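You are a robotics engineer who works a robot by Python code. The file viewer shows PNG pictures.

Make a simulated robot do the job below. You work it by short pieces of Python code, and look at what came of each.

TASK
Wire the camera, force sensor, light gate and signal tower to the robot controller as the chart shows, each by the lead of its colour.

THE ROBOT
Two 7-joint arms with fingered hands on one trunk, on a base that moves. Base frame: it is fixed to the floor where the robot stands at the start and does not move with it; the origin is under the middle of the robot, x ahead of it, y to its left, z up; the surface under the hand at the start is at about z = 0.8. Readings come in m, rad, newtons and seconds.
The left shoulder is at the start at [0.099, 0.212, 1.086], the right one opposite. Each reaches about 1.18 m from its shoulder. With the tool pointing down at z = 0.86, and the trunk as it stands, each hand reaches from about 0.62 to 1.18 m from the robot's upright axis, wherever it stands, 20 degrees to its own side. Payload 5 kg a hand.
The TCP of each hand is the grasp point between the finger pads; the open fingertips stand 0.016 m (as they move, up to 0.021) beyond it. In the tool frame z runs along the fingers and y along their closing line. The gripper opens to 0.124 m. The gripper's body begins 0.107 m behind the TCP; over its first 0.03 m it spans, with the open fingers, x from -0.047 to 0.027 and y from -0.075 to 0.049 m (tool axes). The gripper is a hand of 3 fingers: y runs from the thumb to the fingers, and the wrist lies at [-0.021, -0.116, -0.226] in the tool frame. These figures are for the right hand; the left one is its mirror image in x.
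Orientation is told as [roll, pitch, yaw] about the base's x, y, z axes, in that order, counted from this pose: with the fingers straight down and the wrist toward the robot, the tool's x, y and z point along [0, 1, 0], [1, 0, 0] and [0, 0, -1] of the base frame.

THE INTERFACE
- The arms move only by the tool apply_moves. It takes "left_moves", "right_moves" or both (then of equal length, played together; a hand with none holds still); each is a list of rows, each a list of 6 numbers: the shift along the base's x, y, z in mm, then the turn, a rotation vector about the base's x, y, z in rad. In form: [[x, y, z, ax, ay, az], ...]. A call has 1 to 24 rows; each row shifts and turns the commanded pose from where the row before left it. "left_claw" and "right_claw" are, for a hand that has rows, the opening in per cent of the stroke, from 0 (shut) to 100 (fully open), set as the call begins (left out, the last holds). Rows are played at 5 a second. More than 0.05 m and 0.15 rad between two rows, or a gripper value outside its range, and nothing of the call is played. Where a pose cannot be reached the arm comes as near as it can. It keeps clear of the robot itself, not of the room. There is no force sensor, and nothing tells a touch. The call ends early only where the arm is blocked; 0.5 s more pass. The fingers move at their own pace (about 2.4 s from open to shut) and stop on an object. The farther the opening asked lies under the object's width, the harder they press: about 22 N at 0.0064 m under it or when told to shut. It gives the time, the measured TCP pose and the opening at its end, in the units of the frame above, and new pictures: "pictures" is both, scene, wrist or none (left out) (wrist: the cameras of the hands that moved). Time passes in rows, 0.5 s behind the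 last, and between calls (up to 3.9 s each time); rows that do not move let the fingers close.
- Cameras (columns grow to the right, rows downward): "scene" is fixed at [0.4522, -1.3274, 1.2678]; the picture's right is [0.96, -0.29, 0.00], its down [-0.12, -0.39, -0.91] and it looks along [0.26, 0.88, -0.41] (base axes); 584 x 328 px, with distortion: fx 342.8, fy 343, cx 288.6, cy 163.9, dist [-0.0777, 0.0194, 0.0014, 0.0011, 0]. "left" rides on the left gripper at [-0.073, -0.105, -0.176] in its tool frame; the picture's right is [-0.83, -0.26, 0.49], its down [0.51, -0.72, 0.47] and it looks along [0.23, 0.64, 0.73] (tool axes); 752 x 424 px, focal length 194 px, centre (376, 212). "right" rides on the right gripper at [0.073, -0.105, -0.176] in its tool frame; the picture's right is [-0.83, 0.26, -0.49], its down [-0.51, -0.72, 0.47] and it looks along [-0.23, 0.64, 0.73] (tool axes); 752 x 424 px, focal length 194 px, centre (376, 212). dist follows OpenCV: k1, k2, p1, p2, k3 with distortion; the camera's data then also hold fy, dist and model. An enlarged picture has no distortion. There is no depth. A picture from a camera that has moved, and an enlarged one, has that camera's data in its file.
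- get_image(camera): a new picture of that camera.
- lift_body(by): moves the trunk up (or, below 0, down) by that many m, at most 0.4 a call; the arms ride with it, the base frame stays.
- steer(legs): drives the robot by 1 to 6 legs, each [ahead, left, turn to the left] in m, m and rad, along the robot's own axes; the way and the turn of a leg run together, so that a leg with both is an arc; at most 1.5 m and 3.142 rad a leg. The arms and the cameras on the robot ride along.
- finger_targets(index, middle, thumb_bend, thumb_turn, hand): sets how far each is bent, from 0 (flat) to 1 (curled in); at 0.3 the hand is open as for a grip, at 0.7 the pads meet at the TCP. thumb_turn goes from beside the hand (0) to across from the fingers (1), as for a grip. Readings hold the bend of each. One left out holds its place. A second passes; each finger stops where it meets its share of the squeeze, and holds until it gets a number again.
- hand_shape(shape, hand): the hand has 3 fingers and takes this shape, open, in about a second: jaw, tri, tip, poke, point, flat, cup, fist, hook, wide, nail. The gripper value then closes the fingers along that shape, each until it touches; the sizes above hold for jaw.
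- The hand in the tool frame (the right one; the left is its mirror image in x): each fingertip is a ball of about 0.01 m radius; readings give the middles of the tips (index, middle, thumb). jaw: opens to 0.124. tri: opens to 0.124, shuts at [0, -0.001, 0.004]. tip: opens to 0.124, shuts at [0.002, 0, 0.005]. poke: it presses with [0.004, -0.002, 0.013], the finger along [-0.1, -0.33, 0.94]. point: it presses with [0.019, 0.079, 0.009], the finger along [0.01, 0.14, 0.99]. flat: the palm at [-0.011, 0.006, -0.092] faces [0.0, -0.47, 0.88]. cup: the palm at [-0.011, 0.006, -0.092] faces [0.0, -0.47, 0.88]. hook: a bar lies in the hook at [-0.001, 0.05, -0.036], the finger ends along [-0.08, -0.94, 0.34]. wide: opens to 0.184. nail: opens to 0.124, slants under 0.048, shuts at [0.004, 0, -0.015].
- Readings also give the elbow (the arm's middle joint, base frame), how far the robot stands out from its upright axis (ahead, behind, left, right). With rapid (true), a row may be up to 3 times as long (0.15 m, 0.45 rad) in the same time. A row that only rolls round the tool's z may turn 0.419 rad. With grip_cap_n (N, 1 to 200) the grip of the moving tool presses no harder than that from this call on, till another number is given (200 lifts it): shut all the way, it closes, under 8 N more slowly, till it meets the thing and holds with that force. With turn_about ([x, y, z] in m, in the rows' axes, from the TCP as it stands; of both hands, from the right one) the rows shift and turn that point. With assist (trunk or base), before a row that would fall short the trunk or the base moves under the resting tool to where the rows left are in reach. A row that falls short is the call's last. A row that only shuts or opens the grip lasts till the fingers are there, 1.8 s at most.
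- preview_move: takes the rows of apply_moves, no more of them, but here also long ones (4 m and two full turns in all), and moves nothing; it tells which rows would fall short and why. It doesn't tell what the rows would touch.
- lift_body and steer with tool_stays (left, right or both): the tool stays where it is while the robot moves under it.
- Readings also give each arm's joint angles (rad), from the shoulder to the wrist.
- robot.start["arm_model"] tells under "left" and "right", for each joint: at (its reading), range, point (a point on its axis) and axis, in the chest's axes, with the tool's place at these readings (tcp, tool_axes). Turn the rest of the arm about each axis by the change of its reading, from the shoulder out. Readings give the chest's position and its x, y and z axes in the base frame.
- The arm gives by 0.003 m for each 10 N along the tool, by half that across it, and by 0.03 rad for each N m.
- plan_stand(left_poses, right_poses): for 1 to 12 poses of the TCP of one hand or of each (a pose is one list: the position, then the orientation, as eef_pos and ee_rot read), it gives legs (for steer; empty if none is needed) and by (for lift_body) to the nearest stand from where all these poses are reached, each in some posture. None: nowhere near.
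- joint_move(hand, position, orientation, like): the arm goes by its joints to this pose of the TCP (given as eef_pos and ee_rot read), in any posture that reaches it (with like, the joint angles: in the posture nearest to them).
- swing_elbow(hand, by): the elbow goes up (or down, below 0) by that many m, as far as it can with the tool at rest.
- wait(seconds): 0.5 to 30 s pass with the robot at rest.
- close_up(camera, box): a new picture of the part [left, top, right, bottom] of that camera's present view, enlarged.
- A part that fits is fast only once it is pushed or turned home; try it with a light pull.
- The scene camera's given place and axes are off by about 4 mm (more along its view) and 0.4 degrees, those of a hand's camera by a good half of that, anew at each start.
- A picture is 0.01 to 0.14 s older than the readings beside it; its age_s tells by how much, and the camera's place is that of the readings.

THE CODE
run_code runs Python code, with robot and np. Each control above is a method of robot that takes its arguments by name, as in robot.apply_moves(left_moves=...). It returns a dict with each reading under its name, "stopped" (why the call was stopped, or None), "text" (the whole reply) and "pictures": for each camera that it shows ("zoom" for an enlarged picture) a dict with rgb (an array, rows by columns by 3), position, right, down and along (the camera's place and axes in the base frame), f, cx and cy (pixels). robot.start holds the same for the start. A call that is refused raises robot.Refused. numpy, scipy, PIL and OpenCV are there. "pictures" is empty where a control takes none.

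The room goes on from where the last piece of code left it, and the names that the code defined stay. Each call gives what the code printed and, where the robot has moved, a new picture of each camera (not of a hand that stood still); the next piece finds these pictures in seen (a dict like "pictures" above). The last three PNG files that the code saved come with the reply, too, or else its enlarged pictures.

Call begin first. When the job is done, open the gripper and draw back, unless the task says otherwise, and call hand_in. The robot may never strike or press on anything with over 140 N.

Request:
begin()

```text
The code runs in /workdir/runs/start0.
clock: 0.0
left_eef_pos: [0.7449, 0.0206, 1.0885]
left_ee_rot: [0.0, -0.001, 0.002]
left_gripper_width: 0.1237
left_shape: jaw
left_bend: [0.3, 0.3, 0.3, 0.97]
left_fingertips: [[-0.0084, 0.0708, 0.0038], [0.0166, 0.0711, 0.0056], [0.0, -0.0721, 0.0018]]
left_joint angles: [2.049, 0.417, -0.857, 1.878, 0.915, -2.011, 1.042]
left_elbow: [0.5456, 0.3776, 1.0389]
right_eef_pos: [0.521, -0.5267, 1.038]
right_ee_rot: [-0.001, -0.002, 0.001]
right_gripper_width: 0.1236
right_shape: jaw
right_bend: [0.3, 0.3, 0.3, 0.97]
right_fingertips: [[0.0086, 0.0708, 0.0038], [-0.0162, 0.072, 0.005], [0.0, -0.0724, 0.0021]]
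right_joint angles: [1.283, 2.175, -0.579, 2.187, 1.861, -0.806, 0.312]
right_elbow: [-0.0318, -0.619, 1.3074]
trunk travel left (down, up): [-0.275, 0.288]
robot x, y, heading: [0.002, -0.0006, -0.004]
stands out: [0.841, 0.297, 0.47, 0.704]
chest position: [0.0833, 0.0002, 1.0993]
chest axes: [[0.8074, 0.0, -0.59], [0.0, 1.0, 0.0], [0.59, 0.0, 0.8074]]
at 0 s; pictures: scene, right, left
```

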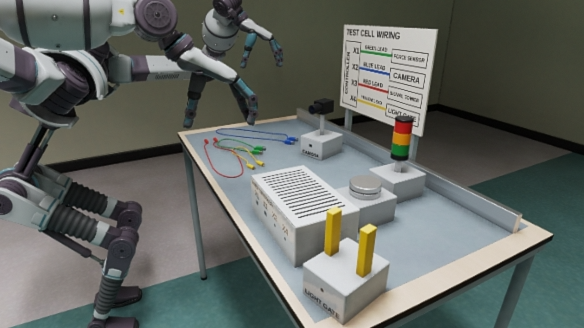

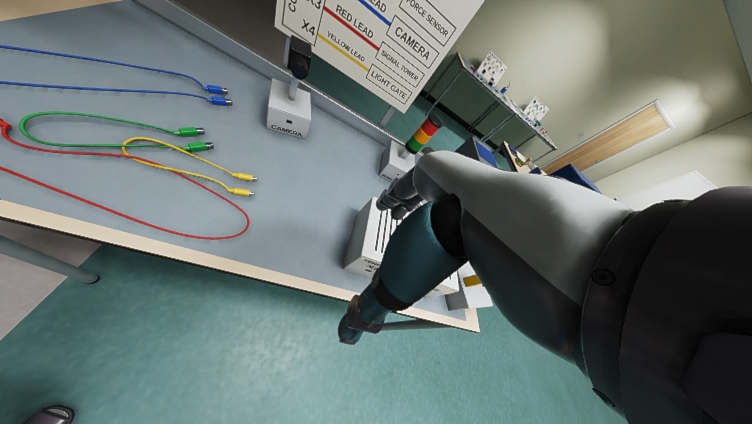

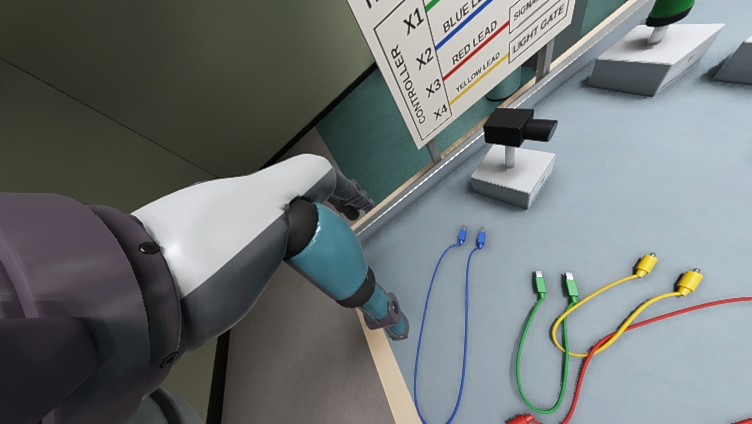

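```python
import pprint
print(robot.start.keys())
for k,v in robot.start['pictures'].items():
    print(k,{a:b for a,b in v.items() if a!='rgb'})
pprint.pprint(robot.start['arm_model'])
r=robot.close_up(camera='scene',box=[330,15,450,145])
r=robot.close_up(camera='scene',box=[235,155,405,328])
r=robot.close_up(camera='scene',box=[190,100,350,190])
```

```text
dict_keys(['stopped', 'text', 'clock', 'left_eef_pos', 'left_ee_rot', 'left_gripper_width', 'left_shape', 'left_bend', 'left_fingertips', 'left_joint angles', 'left_elbow', 'right_eef_pos', 'right_ee_rot', 'right_gripper_width', 'right_shape', 'right_bend', 'right_fingertips', 'right_joint angles', 'right_elbow', 'trunk travel left (down, up)', 'robot x, y, heading', 'stands out', 'chest position', 'chest axes', 'pictures', 'arm_model'])
scene {'position': array([ 0.4522, -1.3274,  1.2678]), 'right': array([ 0.9584, -0.2853,  0.    ]), 'down': array([-0.1164, -0.3908, -0.9131]), 'along': array([ 0.2605,  0.8751, -0.4078]), 'f': 342.8, 'cx': 288.6, 'cy': 163.9, 'fy': 343.0, 'dist': array([-0.0777,  0.0194,  0.0014,  0.0011,  0.    ]), 'model': 'radial', 'age_s': 0.086}
right {'position': array([ 0.4132, -0.4553,  1.2122]), 'right': array([ 0.2618, -0.8306,  0.4916]), 'down': array([-0.7215, -0.5067, -0.4719]), 'along': array([ 0.6411, -0.2311, -0.7319]), 'f': 194.0, 'cx': 376.0, 'cy': 212.0, 'age_s': 0.042}
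left {'position': array([ 0.64  , -0.054 ,  1.2656]), 'right': array([-0.2596, -0.8309, -0.492 ]), 'down': array([-0.7224,  0.5053, -0.4722]), 'along': array([ 0.6409,  0.2329, -0.7314]), 'f': 194.0, 'cx': 376.0, 'cy': 212.0, 'age_s': 0.051}
{'left': {'at': [2.04971,
                 0.41644,
                 -0.85765,
                 1.87815,
                 0.91508,
                 -2.0101,
                 1.04283],
          'axis': [[0.0, -1.0, 0.0],
                   [-0.4608, 0.0, 0.8875],
                   [-0.8117, -0.4044, -0.4214],
                   [0.5833, -0.5983, -0.5493],
                   [0.2741, 0.7816, -0.5603],
                   [-0.2504, -0.5045, -0.8263],
                   [-0.957, -0.0004, 0.2902]],
          'point': [[0.02, 0.1279, 0.0],
                    [0.02, 0.2117, 0.0],
                    [0.1365, 0.2698, 0.0605],
                    [0.4072, 0.3804, 0.2275],
                    [0.3959, 0.2762, 0.329],
                    [0.3136, 0.0415, 0.4972],
                    [0.3662, 0.0415, 0.4812]],
          'range': [[-1.15192, 2.96706],
                    [-0.40143, 2.56563],
                    [-2.56563, 2.56563],
                    [0.03491, 2.51327],
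                    [-2.86234, 2.86234],
                    [-2.00713, 2.00713],
                    [-3.00197, 3.00197]],
          'slides': [False, False, False, False, False, False, False],
          'tcp': [0.5401, 0.0202, 0.3833],
          'tool_axes': [[-0.0006, 1.0, -0.0006],
                        [0.8077, 0.0009, 0.5896],
                        [0.5896, -0.0002, -0.8077]]},
 'right': {'at': [1.28369,
                  2.1752,
                  -0.57893,
                  2.1876,
                  1.86087,
                  -0.80634,
                  0.31259],
           'axis': [[0.0, -1.0, 0.0],
                    [-0.2832, 0.0, -0.9591],
                    [-0.545, -0.8229, 0.1609],
                    [-0.5056, 0.4756, 0.7198],
                    [0.8608, 0.2223, 0.4578],
                    [0.0893, -0.9516, 0.2941],
                    [0.9574, 0.0006, -0.2887]],
           'point': [[0.02, -0.128, 0.0],
                     [0.02, -0.2117, 0.0],
                     [-0.0582, -0.3298, 0.0231],
                     [-0.2167, -0.6166, 0.1012],
                     [-0.0971, -0.6157, 0.1847],
                     [0.1614, -0.549, 0.3221],
                     [0.214, -0.5489, 0.3062]],
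           'range': [[-1.15192, 2.96706],
                     [-0.40143, 2.56563],
                     [-2.56563, 2.56563],
                     [0.03491, 2.51327],
                     [-2.86234, 2.86234],
                     [-2.00713, 2.00713],
                     [-3.00197, 3.00197]],
           'slides': [False, False, False, False, False, False, False],
           'tcp': [0.388, -0.5274, 0.2086],
           'tool_axes': [[-0.0006, 1.0, 0.0004],
                         [0.8068, 0.0002, 0.5909],
                         [0.5909, 0.0006, -0.8068]]}}
at 0 s; pictures: 002_zoom.png, 003_zoom.png, 004_zoom.png
```

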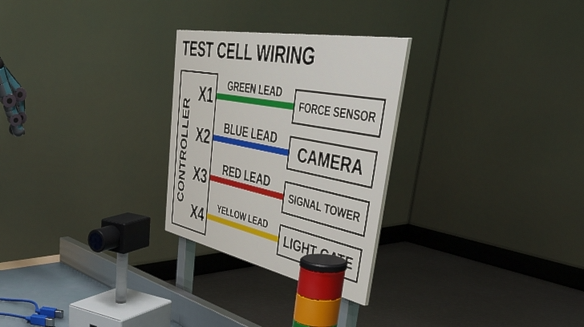

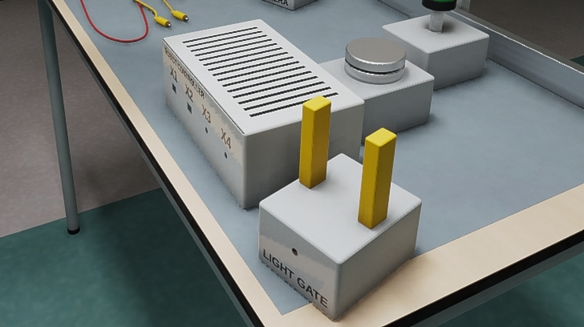

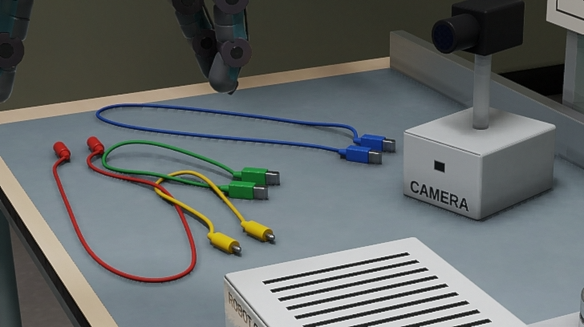

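```python
import numpy as np, cv2
from PIL import Image
from scipy.spatial.transform import Rotation as Rot
np.set_printoptions(precision=4,suppress=True)
def ray(p,u,v):
    if 'dist' in p and p.get('dist') is not None and np.any(p['dist']):
        K=np.array([[p['f'],0,p['cx']],[0,p.get('fy',p['f']),p['cy']],[0,0,1]])
        x,y=cv2.undistortPoints(np.array([[[u,v]]],float),K,np.array(p['dist']))[0,0]
    else:
        x=(u-p['cx'])/p['f']; y=(v-p['cy'])/p.get('fy',p['f'])
    d=np.array(p['along'])+x*np.array(p['right'])+y*np.array(p['down'])
    return np.array(p['position']),d/np.linalg.norm(d)
def onz(p,u,v,z):
    o,d=ray(p,u,v); return o+d*(z-o[2])/d[2]
def onplane(p,u,v,p0,n):
    o,d=ray(p,u,v); return o+d*np.dot(np.array(p0)-o,n)/np.dot(d,n)
def tri(*obs):
    A=np.zeros((3,3));b=np.zeros(3);rs=[]
    for p,u,v in obs:
        o,d=ray(p,u,v);M=np.eye(3)-np.outer(d,d);A+=M;b+=M@o;rs.append((o,M))
    X=np.linalg.solve(A,b)
    return X,[round(float(np.linalg.norm(M@(X-o))),4) for o,M in rs]
def proj(p,X):
    d=np.array(X)-np.array(p['position']);z=d@np.array(p['along']);x=d@np.array(p['right'])/z;y=d@np.array(p['down'])/z
    if 'dist' in p and p.get('dist') is not None and np.any(p['dist']):
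        k1,k2,p1,p2,k3=p['dist'];r2=x*x+y*y;s=1+k1*r2+k2*r2*r2+k3*r2**3
        x,y=x*s+2*p1*x*y+p2*(r2+2*x*x),y*s+p1*(r2+2*y*y)+2*p2*x*y
    return np.array([p['cx']+p['f']*x,p['cy']+p.get('fy',p['f'])*y])
def zoom(cam,box):
    r=robot.close_up(camera=cam,box=[int(round(b)) for b in box]);return r['pictures']['zoom']
z1=zoom('scene',[245,170,345,270])
z2=zoom('right',[140,60,320,210])
z3=zoom('left',[430,210,730,380])
for z in (z1,z2,z3):print({a:b for a,b in z.items() if a!='rgb'},z['rgb'].shape)
```

```text
{'position': array([ 0.4522, -1.3274,  1.2678]), 'right': array([ 0.9584, -0.2853,  0.    ]), 'down': array([-0.1164, -0.3908, -0.9131]), 'along': array([ 0.2605,  0.8751, -0.4078]), 'f': 1113.5, 'cx': 271.1, 'cy': -19.9, 'age_s': 0.086} (327, 584, 3)
{'position': array([ 0.4132, -0.4553,  1.2122]), 'right': array([ 0.2618, -0.8306,  0.4916]), 'down': array([-0.7215, -0.5067, -0.4719]), 'along': array([ 0.6411, -0.2311, -0.7319]), 'f': 548.5, 'cx': 788.7, 'cy': 429.7, 'age_s': 0.042} (424, 752, 3)
{'position': array([ 0.64  , -0.054 ,  1.2656]), 'right': array([-0.2596, -0.8309, -0.492 ]), 'down': array([-0.7224,  0.5053, -0.4722]), 'along': array([ 0.6409,  0.2329, -0.7314]), 'f': 484.0, 'cx': -132.8, 'cy': 5.0, 'age_s': 0.051} (424, 752, 3)
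at 0 s; pictures: 005_zoom.png, 006_zoom.png, 007_zoom.png
```

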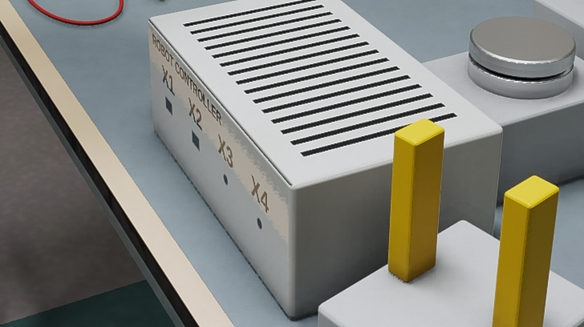

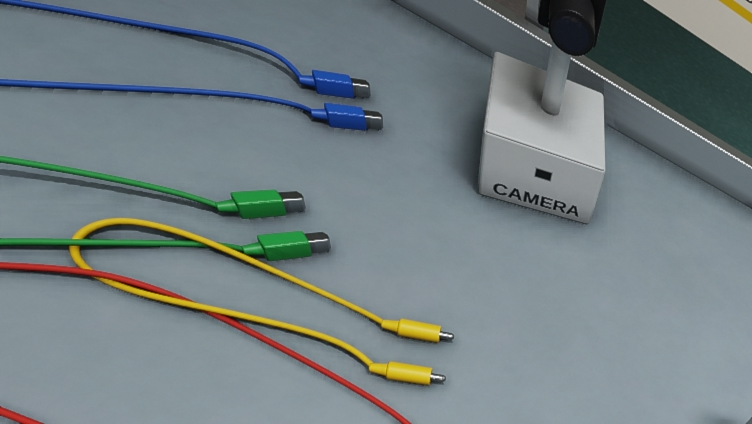

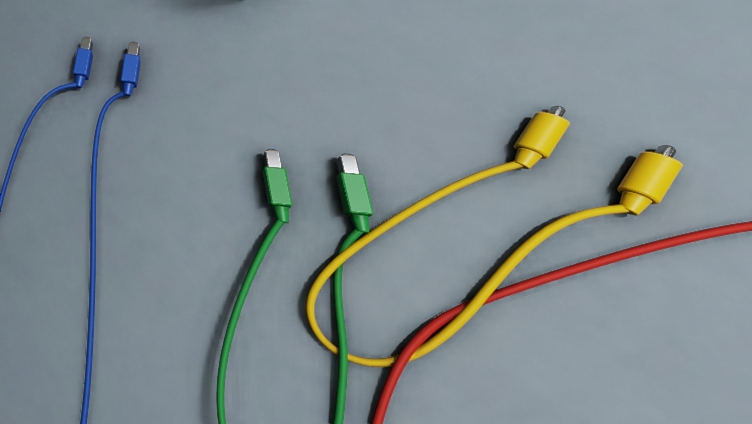

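```python
S=robot.start['pictures']['scene'];Rr=robot.start['pictures']['right'];L=robot.start['pictures']['left']
for n,a,b in [('blue1',(333,83),(82,64)),('blue2',(346,116),(131,70)),('green1',(256,204),(277,186)),('green2',(284,246),(354,194)),('yel1',(418,330),(544,133)),('yel2',(408,373),(651,178))]:
    print(n,tri((z2,*a),(z3,*b)))
for n,a in [('ctl front bottom right',(295,318)),('ctl front bottom left',(155,132))]:
    print(n,onz(z1,*a,0.8))
for n,a in [('table',(177,132)),('table',(553,236)),('table',(305,327)),('table',(298,115)),('lg',(343,324)),('lg',(386,289)),('lg',(303,293)),('cam',(321,160)),('cam',(342,151)),('cam',(301,153)),('tower',(398,200)),('tower',(423,191)),('fs',(393,219)),('red',(206,141)),('red',(215,139))]:
    print(n,a,onz(S,*a,0.8))
z4=zoom('left',[500,310,660,424])
z5=zoom('right',[0,90,180,200])
z6=zoom('scene',[320,150,430,230])
```

```text
blue1 (array([ 0.834 , -0.0859,  0.8126]), [0.0029, 0.0029])
blue2 (array([ 0.8083, -0.1171,  0.8131]), [0.0032, 0.0032])
green1 (array([ 0.6874, -0.1479,  0.8121]), [0.0048, 0.0048])
green2 (array([ 0.6679, -0.1823,  0.8115]), [0.0041, 0.0041])
yel1 (array([ 0.6614, -0.2844,  0.8123]), [0.0049, 0.0049])
yel2 (array([ 0.6264, -0.3011,  0.811 ]), [0.0042, 0.0042])
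ctl front bottom right [ 0.6201 -0.8149  0.8   ]
ctl front bottom left [ 0.5793 -0.5791  0.8   ]
table (177, 132) [0.3886 0.1342 0.8   ]
table (553, 236) [ 1.2272 -0.8959  0.8   ]
table (305, 327) [ 0.5904 -0.9566  0.8   ]
table (298, 115) [0.964  0.2296 0.8   ]
lg (343, 324) [ 0.6523 -0.9692  0.8   ]
lg (386, 289) [ 0.7619 -0.9205  0.8   ]
lg (303, 293) [ 0.6114 -0.8845  0.8   ]
cam (321, 160) [ 0.8671 -0.3238  0.8   ]
cam (342, 151) [ 0.9714 -0.2683  0.8   ]
cam (301, 153) [ 0.8213 -0.244   0.8   ]
tower (398, 200) [ 0.968  -0.6394  0.8   ]
tower (423, 191) [ 1.0665 -0.6159  0.8   ]
fs (393, 219) [ 0.9034 -0.7174  0.8   ]
red (206, 141) [ 0.5009 -0.0168  0.8   ]
red (215, 139) [ 0.5375 -0.0038  0.8   ]
at 0 s; pictures: 008_zoom.png, 009_zoom.png, 010_zoom.png
```

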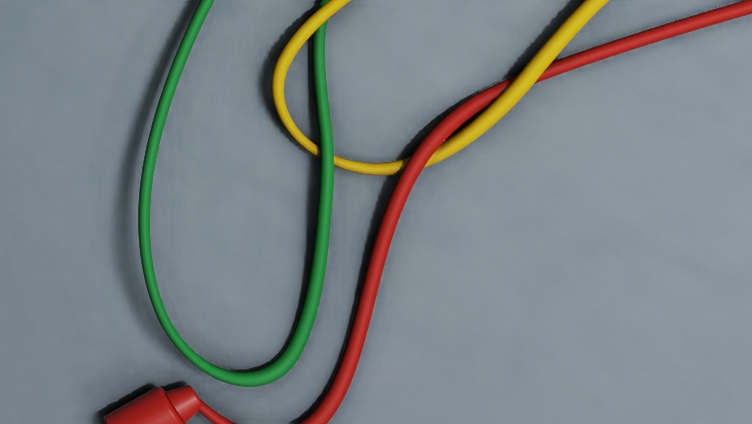

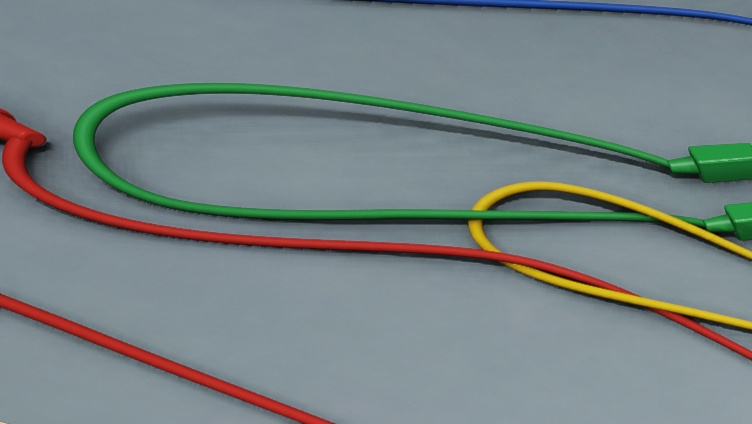

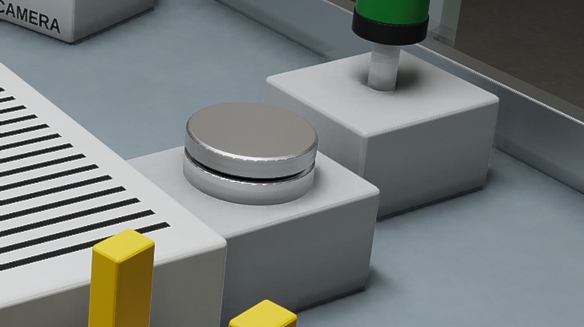

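```python
R0=np.array([[0,1,0],[1,0,0],[0,0,-1]],float).T
def RM(rpy): return Rot.from_euler('xyz',rpy).as_matrix()@R0
def RPY(R): return Rot.from_matrix(R@R0.T).as_euler('xyz')
st=dict(robot.start)
def upd(r):
    for k,v in r.items():
        if k not in('pictures','text'): st[k]=v
    if r.get('stopped'): print('STOPPED:',r['stopped'])
    return r
def pose(h): return np.array(st[h+'_eef_pos']),RM(st[h+'_ee_rot'])
def show(h):
    print(h,'pos',np.array(st[h+'_eef_pos']),'rpy deg',np.degrees(st[h+'_ee_rot']).round(1),'w',st[h+'_gripper_width'],'q',st[h+'_joint angles'])
for sh in ['tip','nail','tri','jaw']:
    r=upd(robot.hand_shape(shape=sh,hand='right'))
    print(sh,st['right_fingertips'],st['right_bend'],st['right_gripper_width'])
    for c in (30,12,0):
        r=upd(robot.apply_moves(right_moves=[[0]*6],right_claw=c))
        print('  ',c,st['right_fingertips'],st['right_bend'],st['right_gripper_width'],st['clock'])
print(r['text'])
```

```text
tip [[-0.0005, 0.0675, 0.0044], [-0.014, -0.0043, -0.0517], [0.0, -0.0724, 0.0021]] [0.32, 0.9, 0.3, 0.97] 0.1191
   30 [[0.001, 0.0272, 0.0052], [-0.0128, -0.0056, -0.0568], [-0.0004, -0.0286, 0.0042]] [0.58, 0.93, 0.59, 1.0] 0.035 3.2
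   12 [[0.0019, 0.0174, 0.0059], [-0.0127, -0.004, -0.0558], [-0.0001, -0.0176, 0.0032]] [0.64, 0.93, 0.66, 1.0] 0.0106 4.9
   0 [[0.005, 0.0055, 0.0047], [-0.0132, -0.0044, -0.0586], [-0.0006, -0.01, 0.0046]] [0.68, 0.94, 0.7, 1.0] 0.0001 5.8
nail [[0.0013, 0.0598, 0.0062], [-0.0119, -0.0045, -0.057], [0.0009, -0.0681, 0.004]] [0.35, 0.93, 0.34, 0.98] 0.1121
   30 [[0.0044, 0.0288, -0.0157], [-0.0119, -0.0045, -0.057], [0.0026, -0.0286, -0.0156]] [0.7, 0.93, 0.5, 1.0] 0.038 8.9
   12 [[0.0056, 0.0162, -0.0138], [-0.0119, -0.0045, -0.057], [0.0032, -0.018, -0.0156]] [0.73, 0.93, 0.5, 1.0] 0.014 10.5
   0 [[0.0061, 0.0065, -0.0149], [-0.0131, -0.0038, -0.0582], [0.0034, -0.0093, -0.0172]] [0.76, 0.93, 0.54, 1.0] 0.0001 11.6
tri [[0.0108, 0.0673, 0.0057], [-0.0132, 0.0606, 0.0048], [0.0001, -0.0706, 0.0026]] [0.33, 0.37, 0.33, 0.98] 0.1117
   30 [[0.0121, 0.0272, 0.0045], [-0.0124, 0.0283, 0.0047], [0.0, -0.0279, 0.0031]] [0.59, 0.59, 0.57, 1.0] 0.0372 14.7
   12 [[0.0112, 0.0173, 0.0054], [-0.0121, 0.017, 0.0055], [-0.0002, -0.018, 0.0035]] [0.64, 0.65, 0.65, 1.0] 0.0136 16.2
   0 [[0.012, 0.0059, 0.0037], [-0.0132, 0.0049, 0.0046], [0.0001, -0.0061, 0.0031]] [0.71, 0.71, 0.7, 1.0] 0.0 17.3
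jaw [[0.0094, 0.0594, 0.0071], [-0.0151, 0.0682, 0.0061], [0.0003, -0.0664, 0.0033]] [0.35, 0.32, 0.34, 0.98] 0.1164
   30 [[0.0083, 0.0271, 0.0051], [-0.0158, 0.0275, 0.0054], [-0.0001, -0.0288, 0.004]] [0.59, 0.58, 0.58, 1.0] 0.0364 20.2
   12 [[0.0076, 0.0168, 0.005], [-0.0162, 0.0166, 0.0053], [-0.0001, -0.0193, 0.0041]] [0.65, 0.65, 0.65, 1.0] 0.0145 21.5
   0 [[0.0082, 0.0061, 0.0048], [-0.0159, 0.0036, 0.0036], [-0.0014, -0.0069, 0.0024]] [0.7, 0.71, 0.7, 1.0] 0.0 22.6
clock: 22.6
left_eef_pos: [0.7449, 0.0206, 1.0885]
left_ee_rot: [0.0, -0.001, 0.002]
left_gripper_width: 0.1237
left_shape: jaw
left_bend: [0.3, 0.3, 0.3, 0.97]
left_fingertips: [[-0.0084, 0.0708, 0.0038], [0.0166, 0.0711, 0.0056], [0.0, -0.0721, 0.0018]]
left_joint angles: [2.049, 0.417, -0.857, 1.878, 0.915, -2.011, 1.044]
left_elbow: [0.5456, 0.3776, 1.0389]
right_eef_pos: [0.521, -0.5267, 1.038]
right_ee_rot: [-0.001, -0.002, 0.001]
right_gripper_width: 0.0
right_shape: jaw
right_bend: [0.7, 0.71, 0.7, 1.0]
right_fingertips: [[0.0082, 0.0061, 0.0048], [-0.0159, 0.0036, 0.0036], [-0.0014, -0.0069, 0.0024]]
right_joint angles: [1.283, 2.175, -0.579, 2.187, 1.861, -0.806, 0.312]
right_elbow: [-0.0318, -0.619, 1.3074]
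right joints allow a turn about the tool's z of: [2.967, -1.92]
trunk travel left (down, up): [-0.275, 0.288]
robot x, y, heading: [0.002, -0.0006, -0.004]
stands out: [0.841, 0.297, 0.47, 0.704]
chest position: [0.0833, 0.0002, 1.0993]
chest axes: [[0.8074, 0.0, -0.59], [0.0, 1.0, 0.0], [0.59, 0.0, 0.8074]]
at 23 s; pictures: scene, right
```

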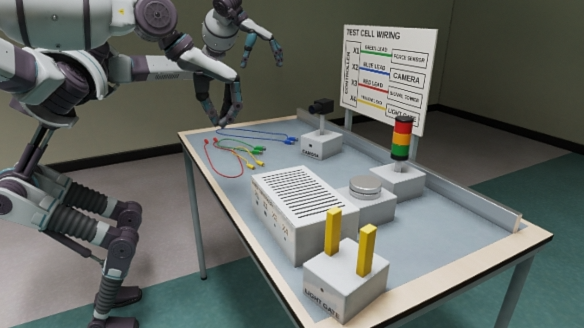

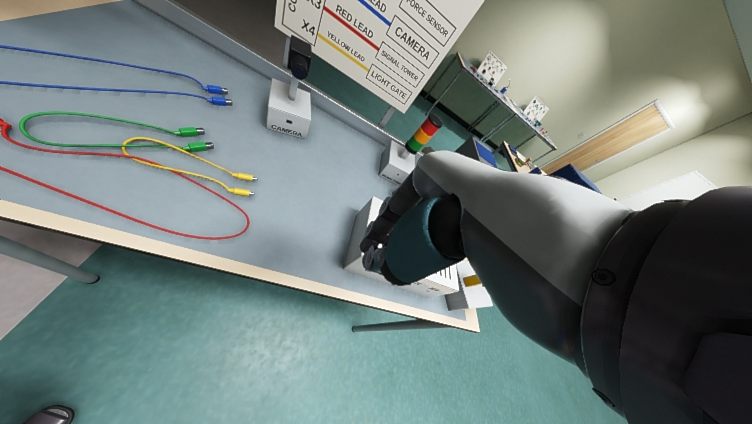

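```python
cmd={}
def sync(h): cmd[h]=pose(h)
sync('left');sync('right')
def mkrows(p0,Ra,p1,Rb,step=0.04,astep=0.12,n=None):
    dp=np.array(p1)-p0; rv=Rot.from_matrix(Rb@Ra.T).as_rotvec()
    if n is None: n=max(1,int(np.ceil(np.linalg.norm(dp)/step)),int(np.ceil(np.linalg.norm(rv)/astep)))
    return [list(map(float,np.r_[dp*1000/n,rv/n])) for i in range(n)]
def go(h,p=None,R=None,claw=None,step=0.04,astep=0.12,pics=None,extra=0,**kw):
    p0,Ra=cmd[h]
    p=p0 if p is None else np.array(p,float); R=Ra if R is None else R
    rows=mkrows(p0,Ra,p,R,step,astep)+[[0.]*6]*extra
    r=None
    while rows:
        a={h+'_moves':rows[:24]}; rows=rows[24:]
        if claw is not None: a[h+'_claw']=claw
        if pics and not rows: a['pictures']=pics
        r=upd(robot.apply_moves(**a,**kw))
        if r.get('stopped'):
            sync(h); return r
    cmd[h]=(p,R)
    pm,Rm=pose(h)
    e=pm-p; ea=Rot.from_matrix(Rm@R.T).as_rotvec()
    if np.linalg.norm(e)>0.003 or np.linalg.norm(ea)>0.03: print('  track err mm',(e*1000).round(1),'deg',np.degrees(ea).round(1))
    return r
def prev(h,*poses):
    p0,Ra=cmd[h];rows=[]
    for p,R in poses:
        rows+=mkrows(p0,Ra,p,R,n=1);p0,Ra=np.array(p),R
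    r=robot.preview_move(**{h+'_moves':rows});print(r['text']);return r
def E(r,p,y): return RM(np.radians([r,p,y]))
def img(c): return robot.get_image(camera=c)['pictures'][c]
prev('right',((0.75,-0.62,1.08),E(0,0,-30)))
r=go('right',(0.72,-0.60,1.08),E(0,0,-35))
show('right')
```

```text
every row is in reach
right fingertips at the last pose, as now bent (base frame): [[0.757, -0.617, 1.075], [0.744, -0.637, 1.076], [0.742, -0.618, 1.077]]
right pos [ 0.7203 -0.6009  1.0806] rpy deg [ -0.1   0.3 -35.1] w 0.0 q [0.49, 2.285, -0.007, 1.721, 1.728, -0.894, 0.972]
at 24 s; pictures: scene, right
```

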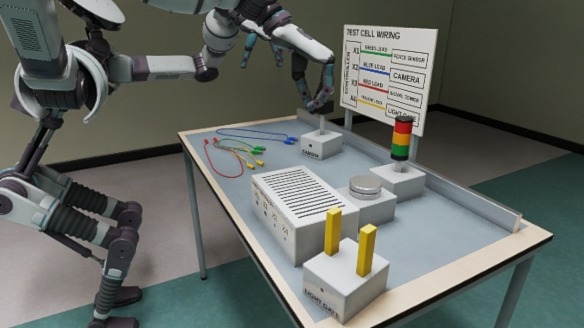

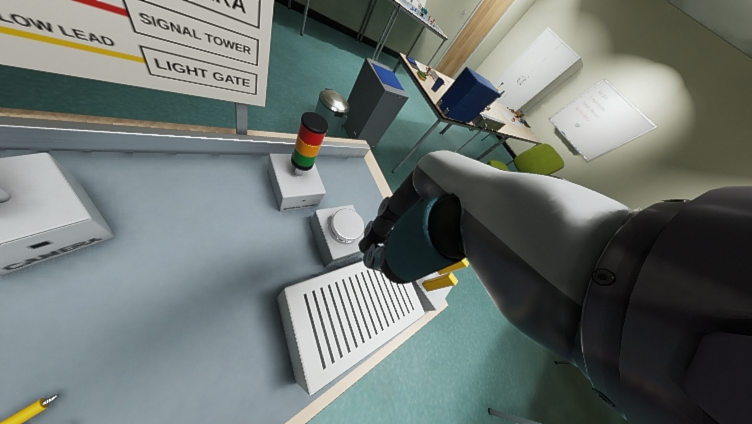

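```python
A1=seen['right']
a1=zoom('right',[250,140,400,290])
a2=zoom('right',[260,230,470,400])
```

```text
at 26 s; pictures: 031_zoom.png, 032_zoom.png
```

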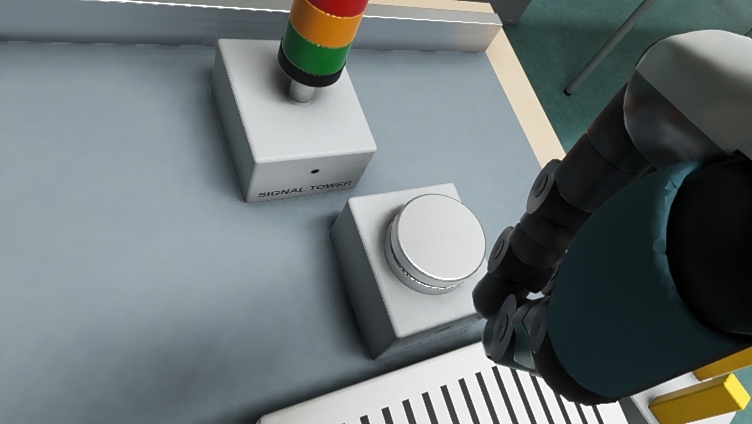

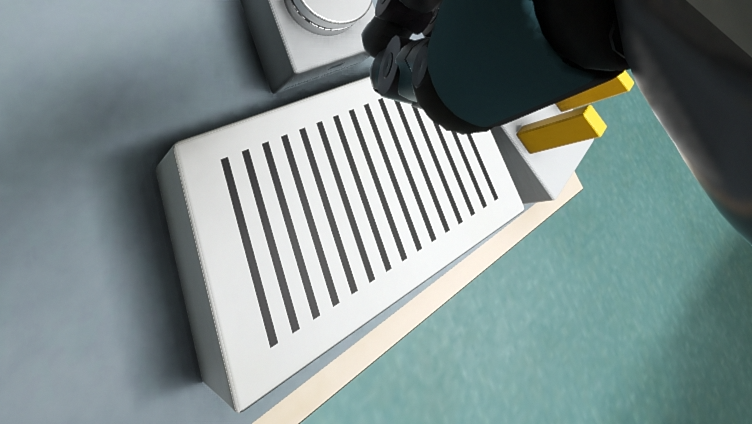

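```python
print('tower FL',tri((a1,254,160),(z6,266,78)))
print('tower FR',tri((a1,376,149),(z6,365,135)))
print('fs BR',tri((a1,455,183),(z6,380,185)))
print('ctl top BL',tri((a2,174,144),(S,304,166)))
print('ctl top FL',tri((a2,238,411),(z1,149,19)))
print('ctl top FR',tri((a2,524,209),(z1,293,188)))
for n,a in [('fs BL',(349,198)),('fs BR',(455,183)),('fs FL',(398,337)),('tw FL',(254,160)),('tw FR',(376,149)),('tw BL',(218,39))]:
    print(n,onz(a1,*a,0.87))
print(onz(z1,502,128,0.89),onz(z1,293,188,0.89),onz(z1,149,19,0.89))
```

```text
tower FL (array([ 0.9256, -0.5458,  0.8571]), [0.0005, 0.0005])
tower FR (array([ 0.9418, -0.6451,  0.8586]), [0.0003, 0.0003])
fs BR (array([ 0.9072, -0.7132,  0.8634]), [0.0007, 0.0007])
ctl top BL (array([ 0.7309, -0.5335,  0.8861]), [0.0009, 0.0009])
ctl top FL (array([ 0.5812, -0.5562,  0.8885]), [0.0018, 0.0018])
ctl top FR (array([ 0.6188, -0.8073,  0.8904]), [0.0016, 0.0016])
fs BL [ 0.8861 -0.6107  0.87  ]
fs BR [ 0.9025 -0.7089  0.87  ]
fs FL [ 0.7699 -0.6307  0.87  ]
tw FL [ 0.9181 -0.5439  0.87  ]
tw FR [ 0.9345 -0.6405  0.87  ]
tw BL [ 1.033  -0.5244  0.87  ]
[ 0.7691 -0.7818  0.89  ] [ 0.6205 -0.807   0.89  ] [ 0.5822 -0.5603  0.89  ]
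at 26 s; pictures: none, as the robot has not moved
```

```python
prev('right',((0.66,-0.56,1.0),E(0,0,-81)))
r=go('right',(0.66,-0.56,1.0),E(0,0,-81))
show('right');print(r['text'])
A2=img('right')
a3=zoom('right',[250,130,400,260])
```

```text
every row is in reach
right fingertips at the last pose, as now bent (base frame): [[0.668, -0.565, 0.995], [0.644, -0.566, 0.996], [0.657, -0.557, 0.997]]
right pos [ 0.6597 -0.5602  1.    ] rpy deg [  0.3   0.  -81.1] w 0.0 q [0.353, 2.311, 0.094, 1.915, 1.555, -1.339, 1.983]
clock: 30.4
left_eef_pos: [0.7454, 0.0199, 1.0893]
left_ee_rot: [0.0, -0.001, 0.002]
left_gripper_width: 0.1237
left_shape: jaw
left_bend: [0.3, 0.3, 0.3, 0.97]
left_fingertips: [[-0.0084, 0.0708, 0.0038], [0.0166, 0.0711, 0.0056], [0.0, -0.0721, 0.0018]]
left_joint angles: [2.051, 0.415, -0.857, 1.878, 0.916, -2.011, 1.042]
left_elbow: [0.5468, 0.3787, 1.0396]
right_eef_pos: [0.6597, -0.5602, 1.0]
right_ee_rot: [0.006, 0.0, -1.416]
right_gripper_width: 0.0
right_shape: jaw
right_bend: [0.7, 0.71, 0.7, 1.0]
right_fingertips: [[0.0089, 0.0057, 0.0048], [-0.0147, 0.0043, 0.004], [-0.0012, -0.0046, 0.0027]]
right_joint angles: [0.353, 2.311, 0.094, 1.915, 1.555, -1.339, 1.983]
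right_elbow: [0.2229, -0.5623, 1.3894]
right joints allow a turn about the tool's z of: [1.571, -4.538]
trunk travel left (down, up): [-0.275, 0.288]
robot x, y, heading: [0.002, -0.0006, -0.004]
stands out: [0.841, 0.297, 0.47, 0.655]
chest position: [0.0827, -0.0005, 1.0983]
chest axes: [[0.8073, -0.0001, -0.5901], [0.0, 1.0, -0.0002], [0.5901, 0.0001, 0.8073]]
at 31 s; pictures: scene, right, 036_zoom.png
```

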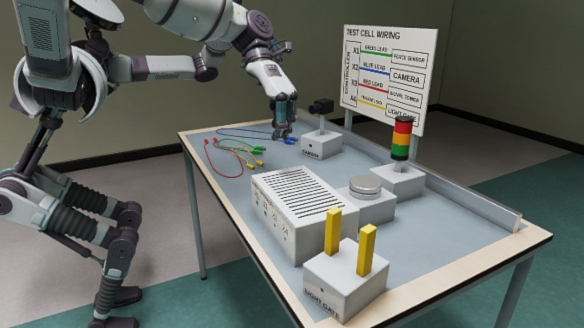

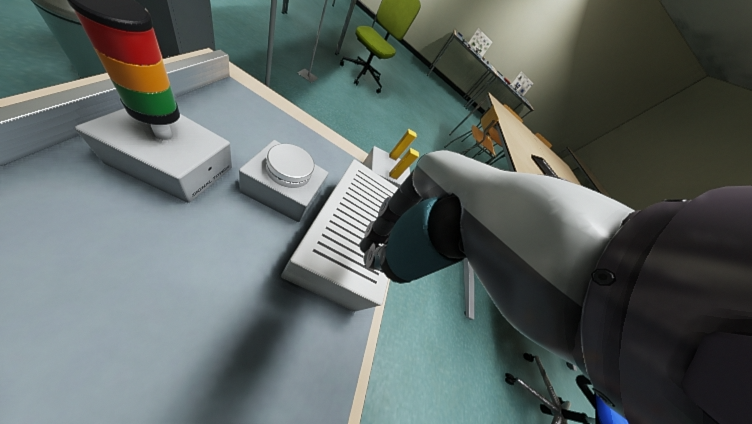

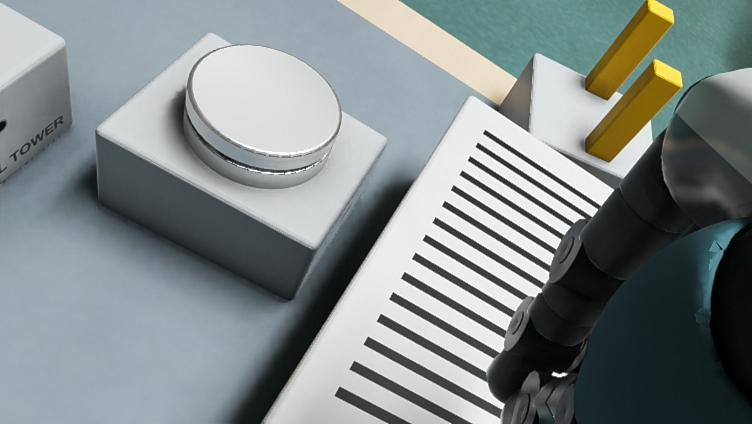

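```python
c9,s9=np.cos(np.radians(9)),np.sin(np.radians(9))
def uv(X): return np.array([X[0]*c9+X[1]*s9,-X[0]*s9+X[1]*c9,X[2]])
for n,obs in [('fs BL',[(a1,349,198),(a3,96,129)]),('fs BR',[(a1,455,183),(a3,212,32),(z6,380,185)]),('fs FL',[(a1,398,337),(a3,315,250)]),('fs FL bottom',[(a1,374,360),(a3,292,299)]),('ctl BR',[(a3,471,96),(z1,502,128)]),('tw FR',[(a1,376,149),(a3,66,39),(z6,365,135)])]:
    X,e=tri(*obs);print(n,X,uv(X),e)
a4=zoom('right',[280,160,350,230])
a5=zoom('right',[170,130,250,210])
```

```text
fs BL [ 0.876  -0.6035  0.8916] [ 0.7709 -0.7331  0.8916] [0.0016, 0.0016]
fs BR [ 0.9074 -0.7141  0.8649] [ 0.7845 -0.8473  0.8649] [0.0022, 0.0026, 0.0005]
fs FL [ 0.7692 -0.6271  0.8809] [ 0.6616 -0.7397  0.8809] [0.0019, 0.0019]
fs FL bottom [ 0.7696 -0.6288  0.8182] [ 0.6618 -0.7414  0.8182] [0.0026, 0.0026]
ctl BR [ 0.7675 -0.7871  0.8941] [ 0.6349 -0.8975  0.8941] [0.0015, 0.0015]
tw FR [ 0.9413 -0.6475  0.8618] [ 0.8284 -0.7868  0.8618] [0.0033, 0.0048, 0.0024]
at 33 s; pictures: 038_zoom.png, 039_zoom.png
```

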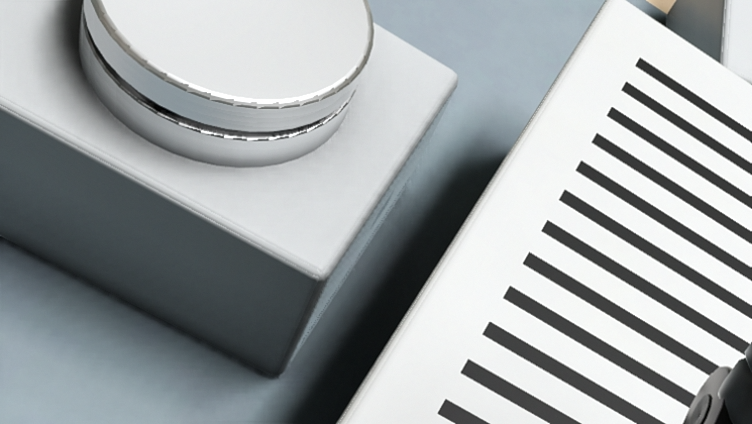

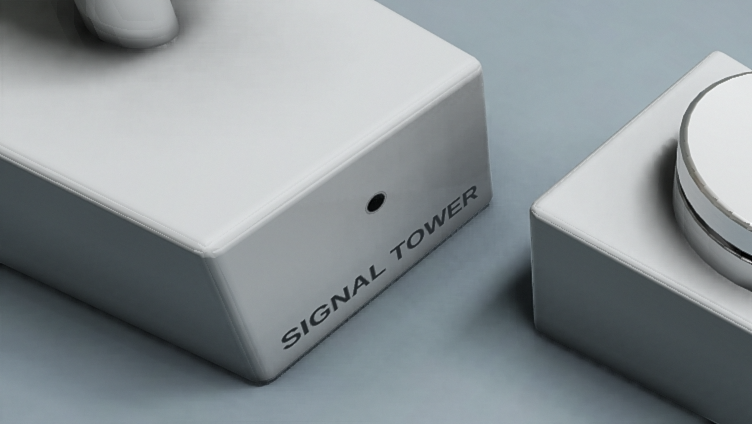

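```python
def projN(p,X):
    d=np.asarray(X)-np.array(p['position']);z=d@np.array(p['along']);x=d@np.array(p['right'])/z;y=d@np.array(p['down'])/z
    if p.get('dist') is not None and np.any(p['dist']):
        k1,k2,p1,p2,k3=p['dist'];r2=x*x+y*y;s=1+k1*r2+k2*r2*r2+k3*r2**3
        x,y=x*s+2*p1*x*y+p2*(r2+2*x*x),y*s+p1*(r2+2*y*y)+2*p2*x*y
    return np.stack([p['cx']+p['f']*x,p['cy']+p.get('fy',p['f'])*y],-1)
def rect(p,o,ex,ey,w,h,res):
    # picture of the plane o+a*ex+b*ey, a along columns, b along rows
    a,b=np.meshgrid(np.arange(int(w/res))*res,np.arange(int(h/res))*res)
    X=np.array(o)+a[...,None]*np.array(ex)+b[...,None]*np.array(ey)
    m=projN(p,X).astype(np.float32)
    return cv2.remap(np.ascontiguousarray(p['rgb']),m[...,0],m[...,1],cv2.INTER_CUBIC)
def save(im,name): Image.fromarray(np.ascontiguousarray(im).astype(np.uint8)).save(name)
def boxof(p,pts,m=6):
    q=projN(p,np.array(pts));return [max(0,q[:,0].min()-m),max(0,q[:,1].min()-m),min(p['rgb'].shape[1],q[:,0].max()+m),min(p['rgb'].shape[0],q[:,1].max()+m)]
eu=np.array([c9,s9,0]);ev=np.array([-s9,c9,0]);ez=np.array([0,0,1.])
def UV(u,v,z): return u*eu+v*ev+z*ez
ctop=[UV(0.485,-0.642,0.89),UV(0.636,-0.642,0.89),UV(0.636,-0.895,0.89),UV(0.485,-0.895,0.89)]
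r=go('right',(0.52,-0.70,1.0),E(0,0,-70))
P=img('right');zc=zoom('right',boxof(P,ctop))
zs=zoom('scene',boxof(S,ctop))
o=UV(0.47,-0.63,0.89)
save(np.hstack([rect(z,o,eu,-ev,0.18,0.28,0.0005) for z in (zc,zs,a2)]),'r.png')
```

```text
track err mm [-1.9  0.2  2.6] deg [ 0.1 -0.2 -0.2]
at 37 s; pictures: scene, right, r.png
```

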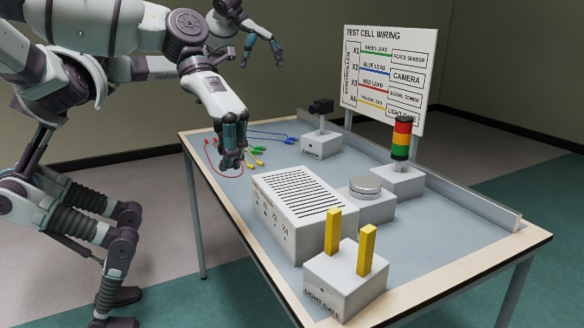

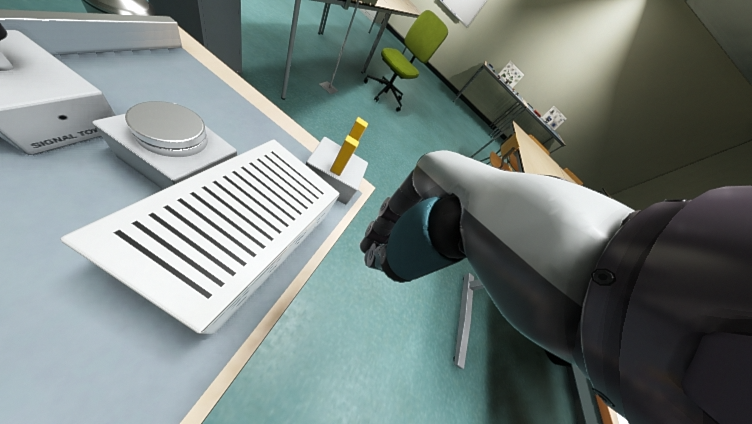

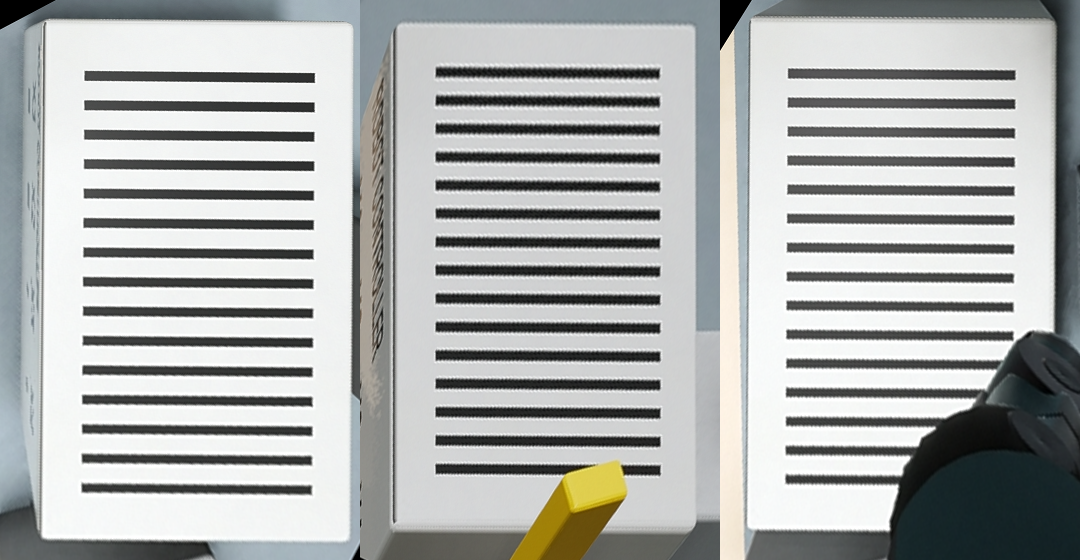

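```python
from scipy import ndimage as ndi
def slots(z,o=UV(0.47,-0.63,0.89),res=0.00025):
    im=rect(z,o,eu,-ev,0.18,0.28,res).astype(float).mean(2)
    valid=im>3
    bg=ndi.grey_closing(ndi.gaussian_filter(im,2),size=(40,1))
    dk=(ndi.gaussian_filter(im,1)<0.6*bg)&valid
    lab,n=ndi.label(dk);out=[]
    for i,sl in enumerate(ndi.find_objects(lab)):
        ys,xs=np.nonzero(lab==i+1)
        Ln=(xs.max()-xs.min())*res;ar=len(xs)*res*res
        if not(0.106<Ln<0.122 and 0.003<ar/Ln<0.007):continue
        k,b=np.polyfit(xs,ys,1)
        if np.std(ys-k*xs-b)*res>0.0022: continue
        ends=[]
        xx=np.arange(max(xs.min()-12,0),min(xs.max()+13,im.shape[1]))
        prof=np.mean([ndi.map_coordinates(im,[k*xx+b+d,xx],order=1) for d in(-3,-1.5,0,1.5,3)],0)
        for pr,x_ in((prof,xx),(prof[::-1],xx[::-1])):
            hi=pr[:4].mean();lo=pr[22:30].mean();t=(hi+lo)/2;j=np.argmax(pr<t)
            xe=x_[j-1]+(x_[j]-x_[j-1])*(pr[j-1]-t)/(pr[j-1]-pr[j]);ends.append((xe,k*xe+b))
        idx=int(round((ys.mean()*res-0.0375)/0.0146))
        for e,(xe,ye) in enumerate(ends):
            out.append((idx,e,*projN(z,o+xe*res*eu-ye*res*ev)))
    return np.array(out)
cal={'right':[],'left':[],'scene':[]}
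def grab(c):
    P=img(c);z=zoom(c,boxof(P,ctop));s=slots(z)
    print(c,len(s),sorted(set(s[:,0].astype(int))) if len(s) else '')
    if len(s)>=12: cal[c].append(({k:v for k,v in z.items() if k!='rgb'},s))
    return z
grab('right')
for p,R in [((0.52,-0.72,1.02),E(0,0,-20)),((0.50,-0.80,1.03),E(0,0,10)),((0.55,-0.75,1.05),E(0,-25,-30)),((0.60,-0.80,1.08),E(0,0,-45)),((0.56,-0.74,1.06),E(0,0,-95))]:
    go('right',p,R,extra=2);grab('right')
```

```text
right 30 [np.int64(0), np.int64(1), np.int64(2), np.int64(3), np.int64(4), np.int64(5), np.int64(6), np.int64(7), np.int64(8), np.int64(9), np.int64(10), np.int64(11), np.int64(12), np.int64(13), np.int64(14)]
right 30 [np.int64(0), np.int64(1), np.int64(2), np.int64(3), np.int64(4), np.int64(5), np.int64(6), np.int64(7), np.int64(8), np.int64(9), np.int64(10), np.int64(11), np.int64(12), np.int64(13), np.int64(14)]
right 30 [np.int64(-1), np.int64(0), np.int64(1), np.int64(2), np.int64(3), np.int64(4), np.int64(5), np.int64(7), np.int64(8), np.int64(9), np.int64(10), np.int64(11), np.int64(12), np.int64(13), np.int64(14)]
right 30 [np.int64(0), np.int64(1), np.int64(2), np.int64(3), np.int64(4), np.int64(5), np.int64(6), np.int64(7), np.int64(8), np.int64(9), np.int64(10), np.int64(11), np.int64(12), np.int64(13), np.int64(14)]
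right 30 [np.int64(0), np.int64(1), np.int64(2), np.int64(3), np.int64(4), np.int64(5), np.int64(6), np.int64(7), np.int64(8), np.int64(9), np.int64(10), np.int64(11), np.int64(12), np.int64(13), np.int64(14)]
right 30 [np.int64(0), np.int64(1), np.int64(2), np.int64(3), np.int64(4), np.int64(5), np.int64(6), np.int64(7), np.int64(8), np.int64(9), np.int64(10), np.int64(11), np.int64(12), np.int64(13), np.int64(14)]
at 55 s; pictures: scene, right, 055_zoom.png, 058_zoom.png, 061_zoom.png
```

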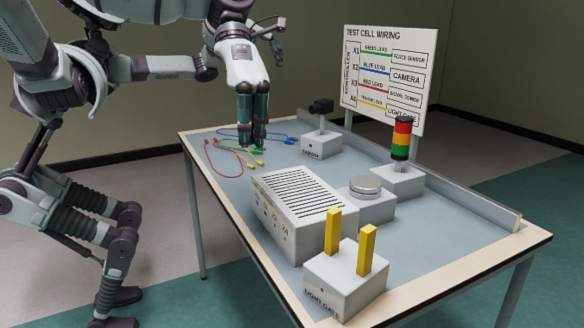

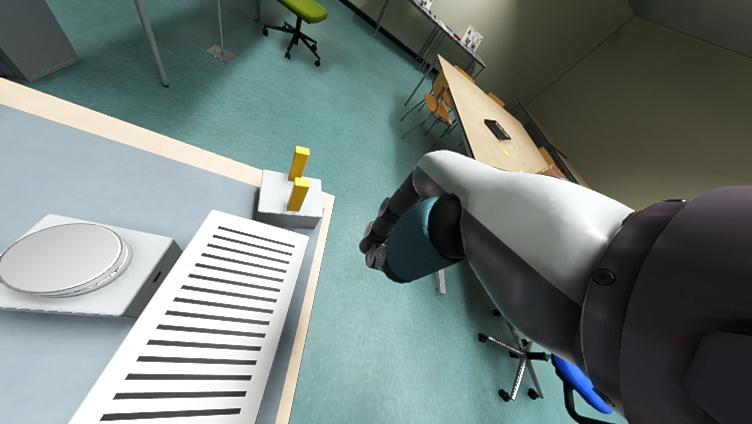

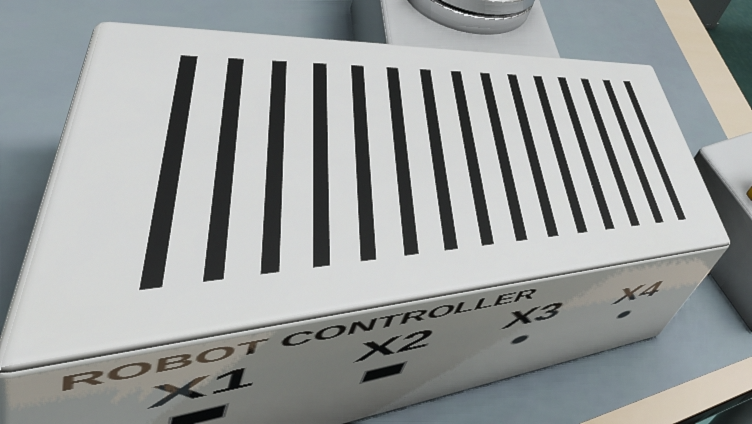

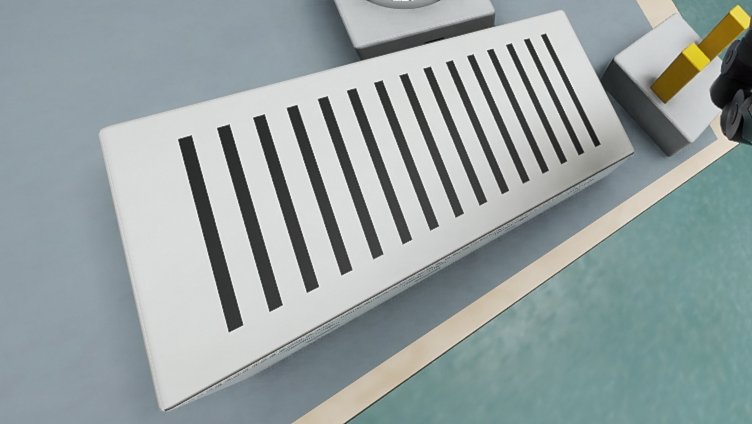

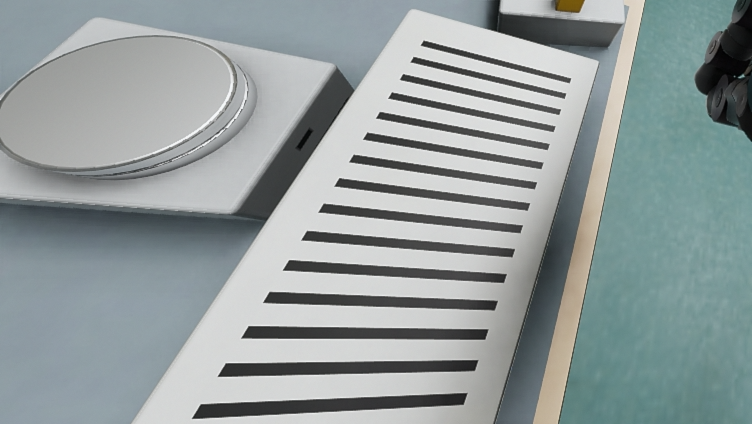

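```python
for c in cal:
    for m,s in cal[c]:
        if len(s)==30: s[:,0]=np.repeat(np.arange(15),2)
go('right',(0.52,-0.70,1.06),E(0,0,-20))
r=go('left',(0.76,-0.08,0.93),E(0,0,0),extra=2)
show('left')
PL=img('left')
pg=zoom('left',boxof(PL,[(0.69,-0.11,0.81),(0.66,-0.22,0.81),(0.71,-0.19,0.81),(0.64,-0.15,0.81)]))
py=zoom('left',boxof(PL,[(0.67,-0.25,0.81),(0.62,-0.27,0.81),(0.68,-0.32,0.81),(0.62,-0.34,0.81)]))
pb=zoom('left',boxof(PL,[(0.84,-0.05,0.81),(0.80,-0.08,0.81),(0.85,-0.12,0.81),(0.80,-0.15,0.81)]))
```

```text
left pos [ 0.7597 -0.0801  0.9297] rpy deg [ 0.  -0.1  0.1] w 0.1239 q [2.051, 0.375, -1.25, 1.847, 0.857, -1.728, 1.29]
at 62 s; pictures: scene, right, left, 066_zoom.png, 067_zoom.png, 068_zoom.png
```

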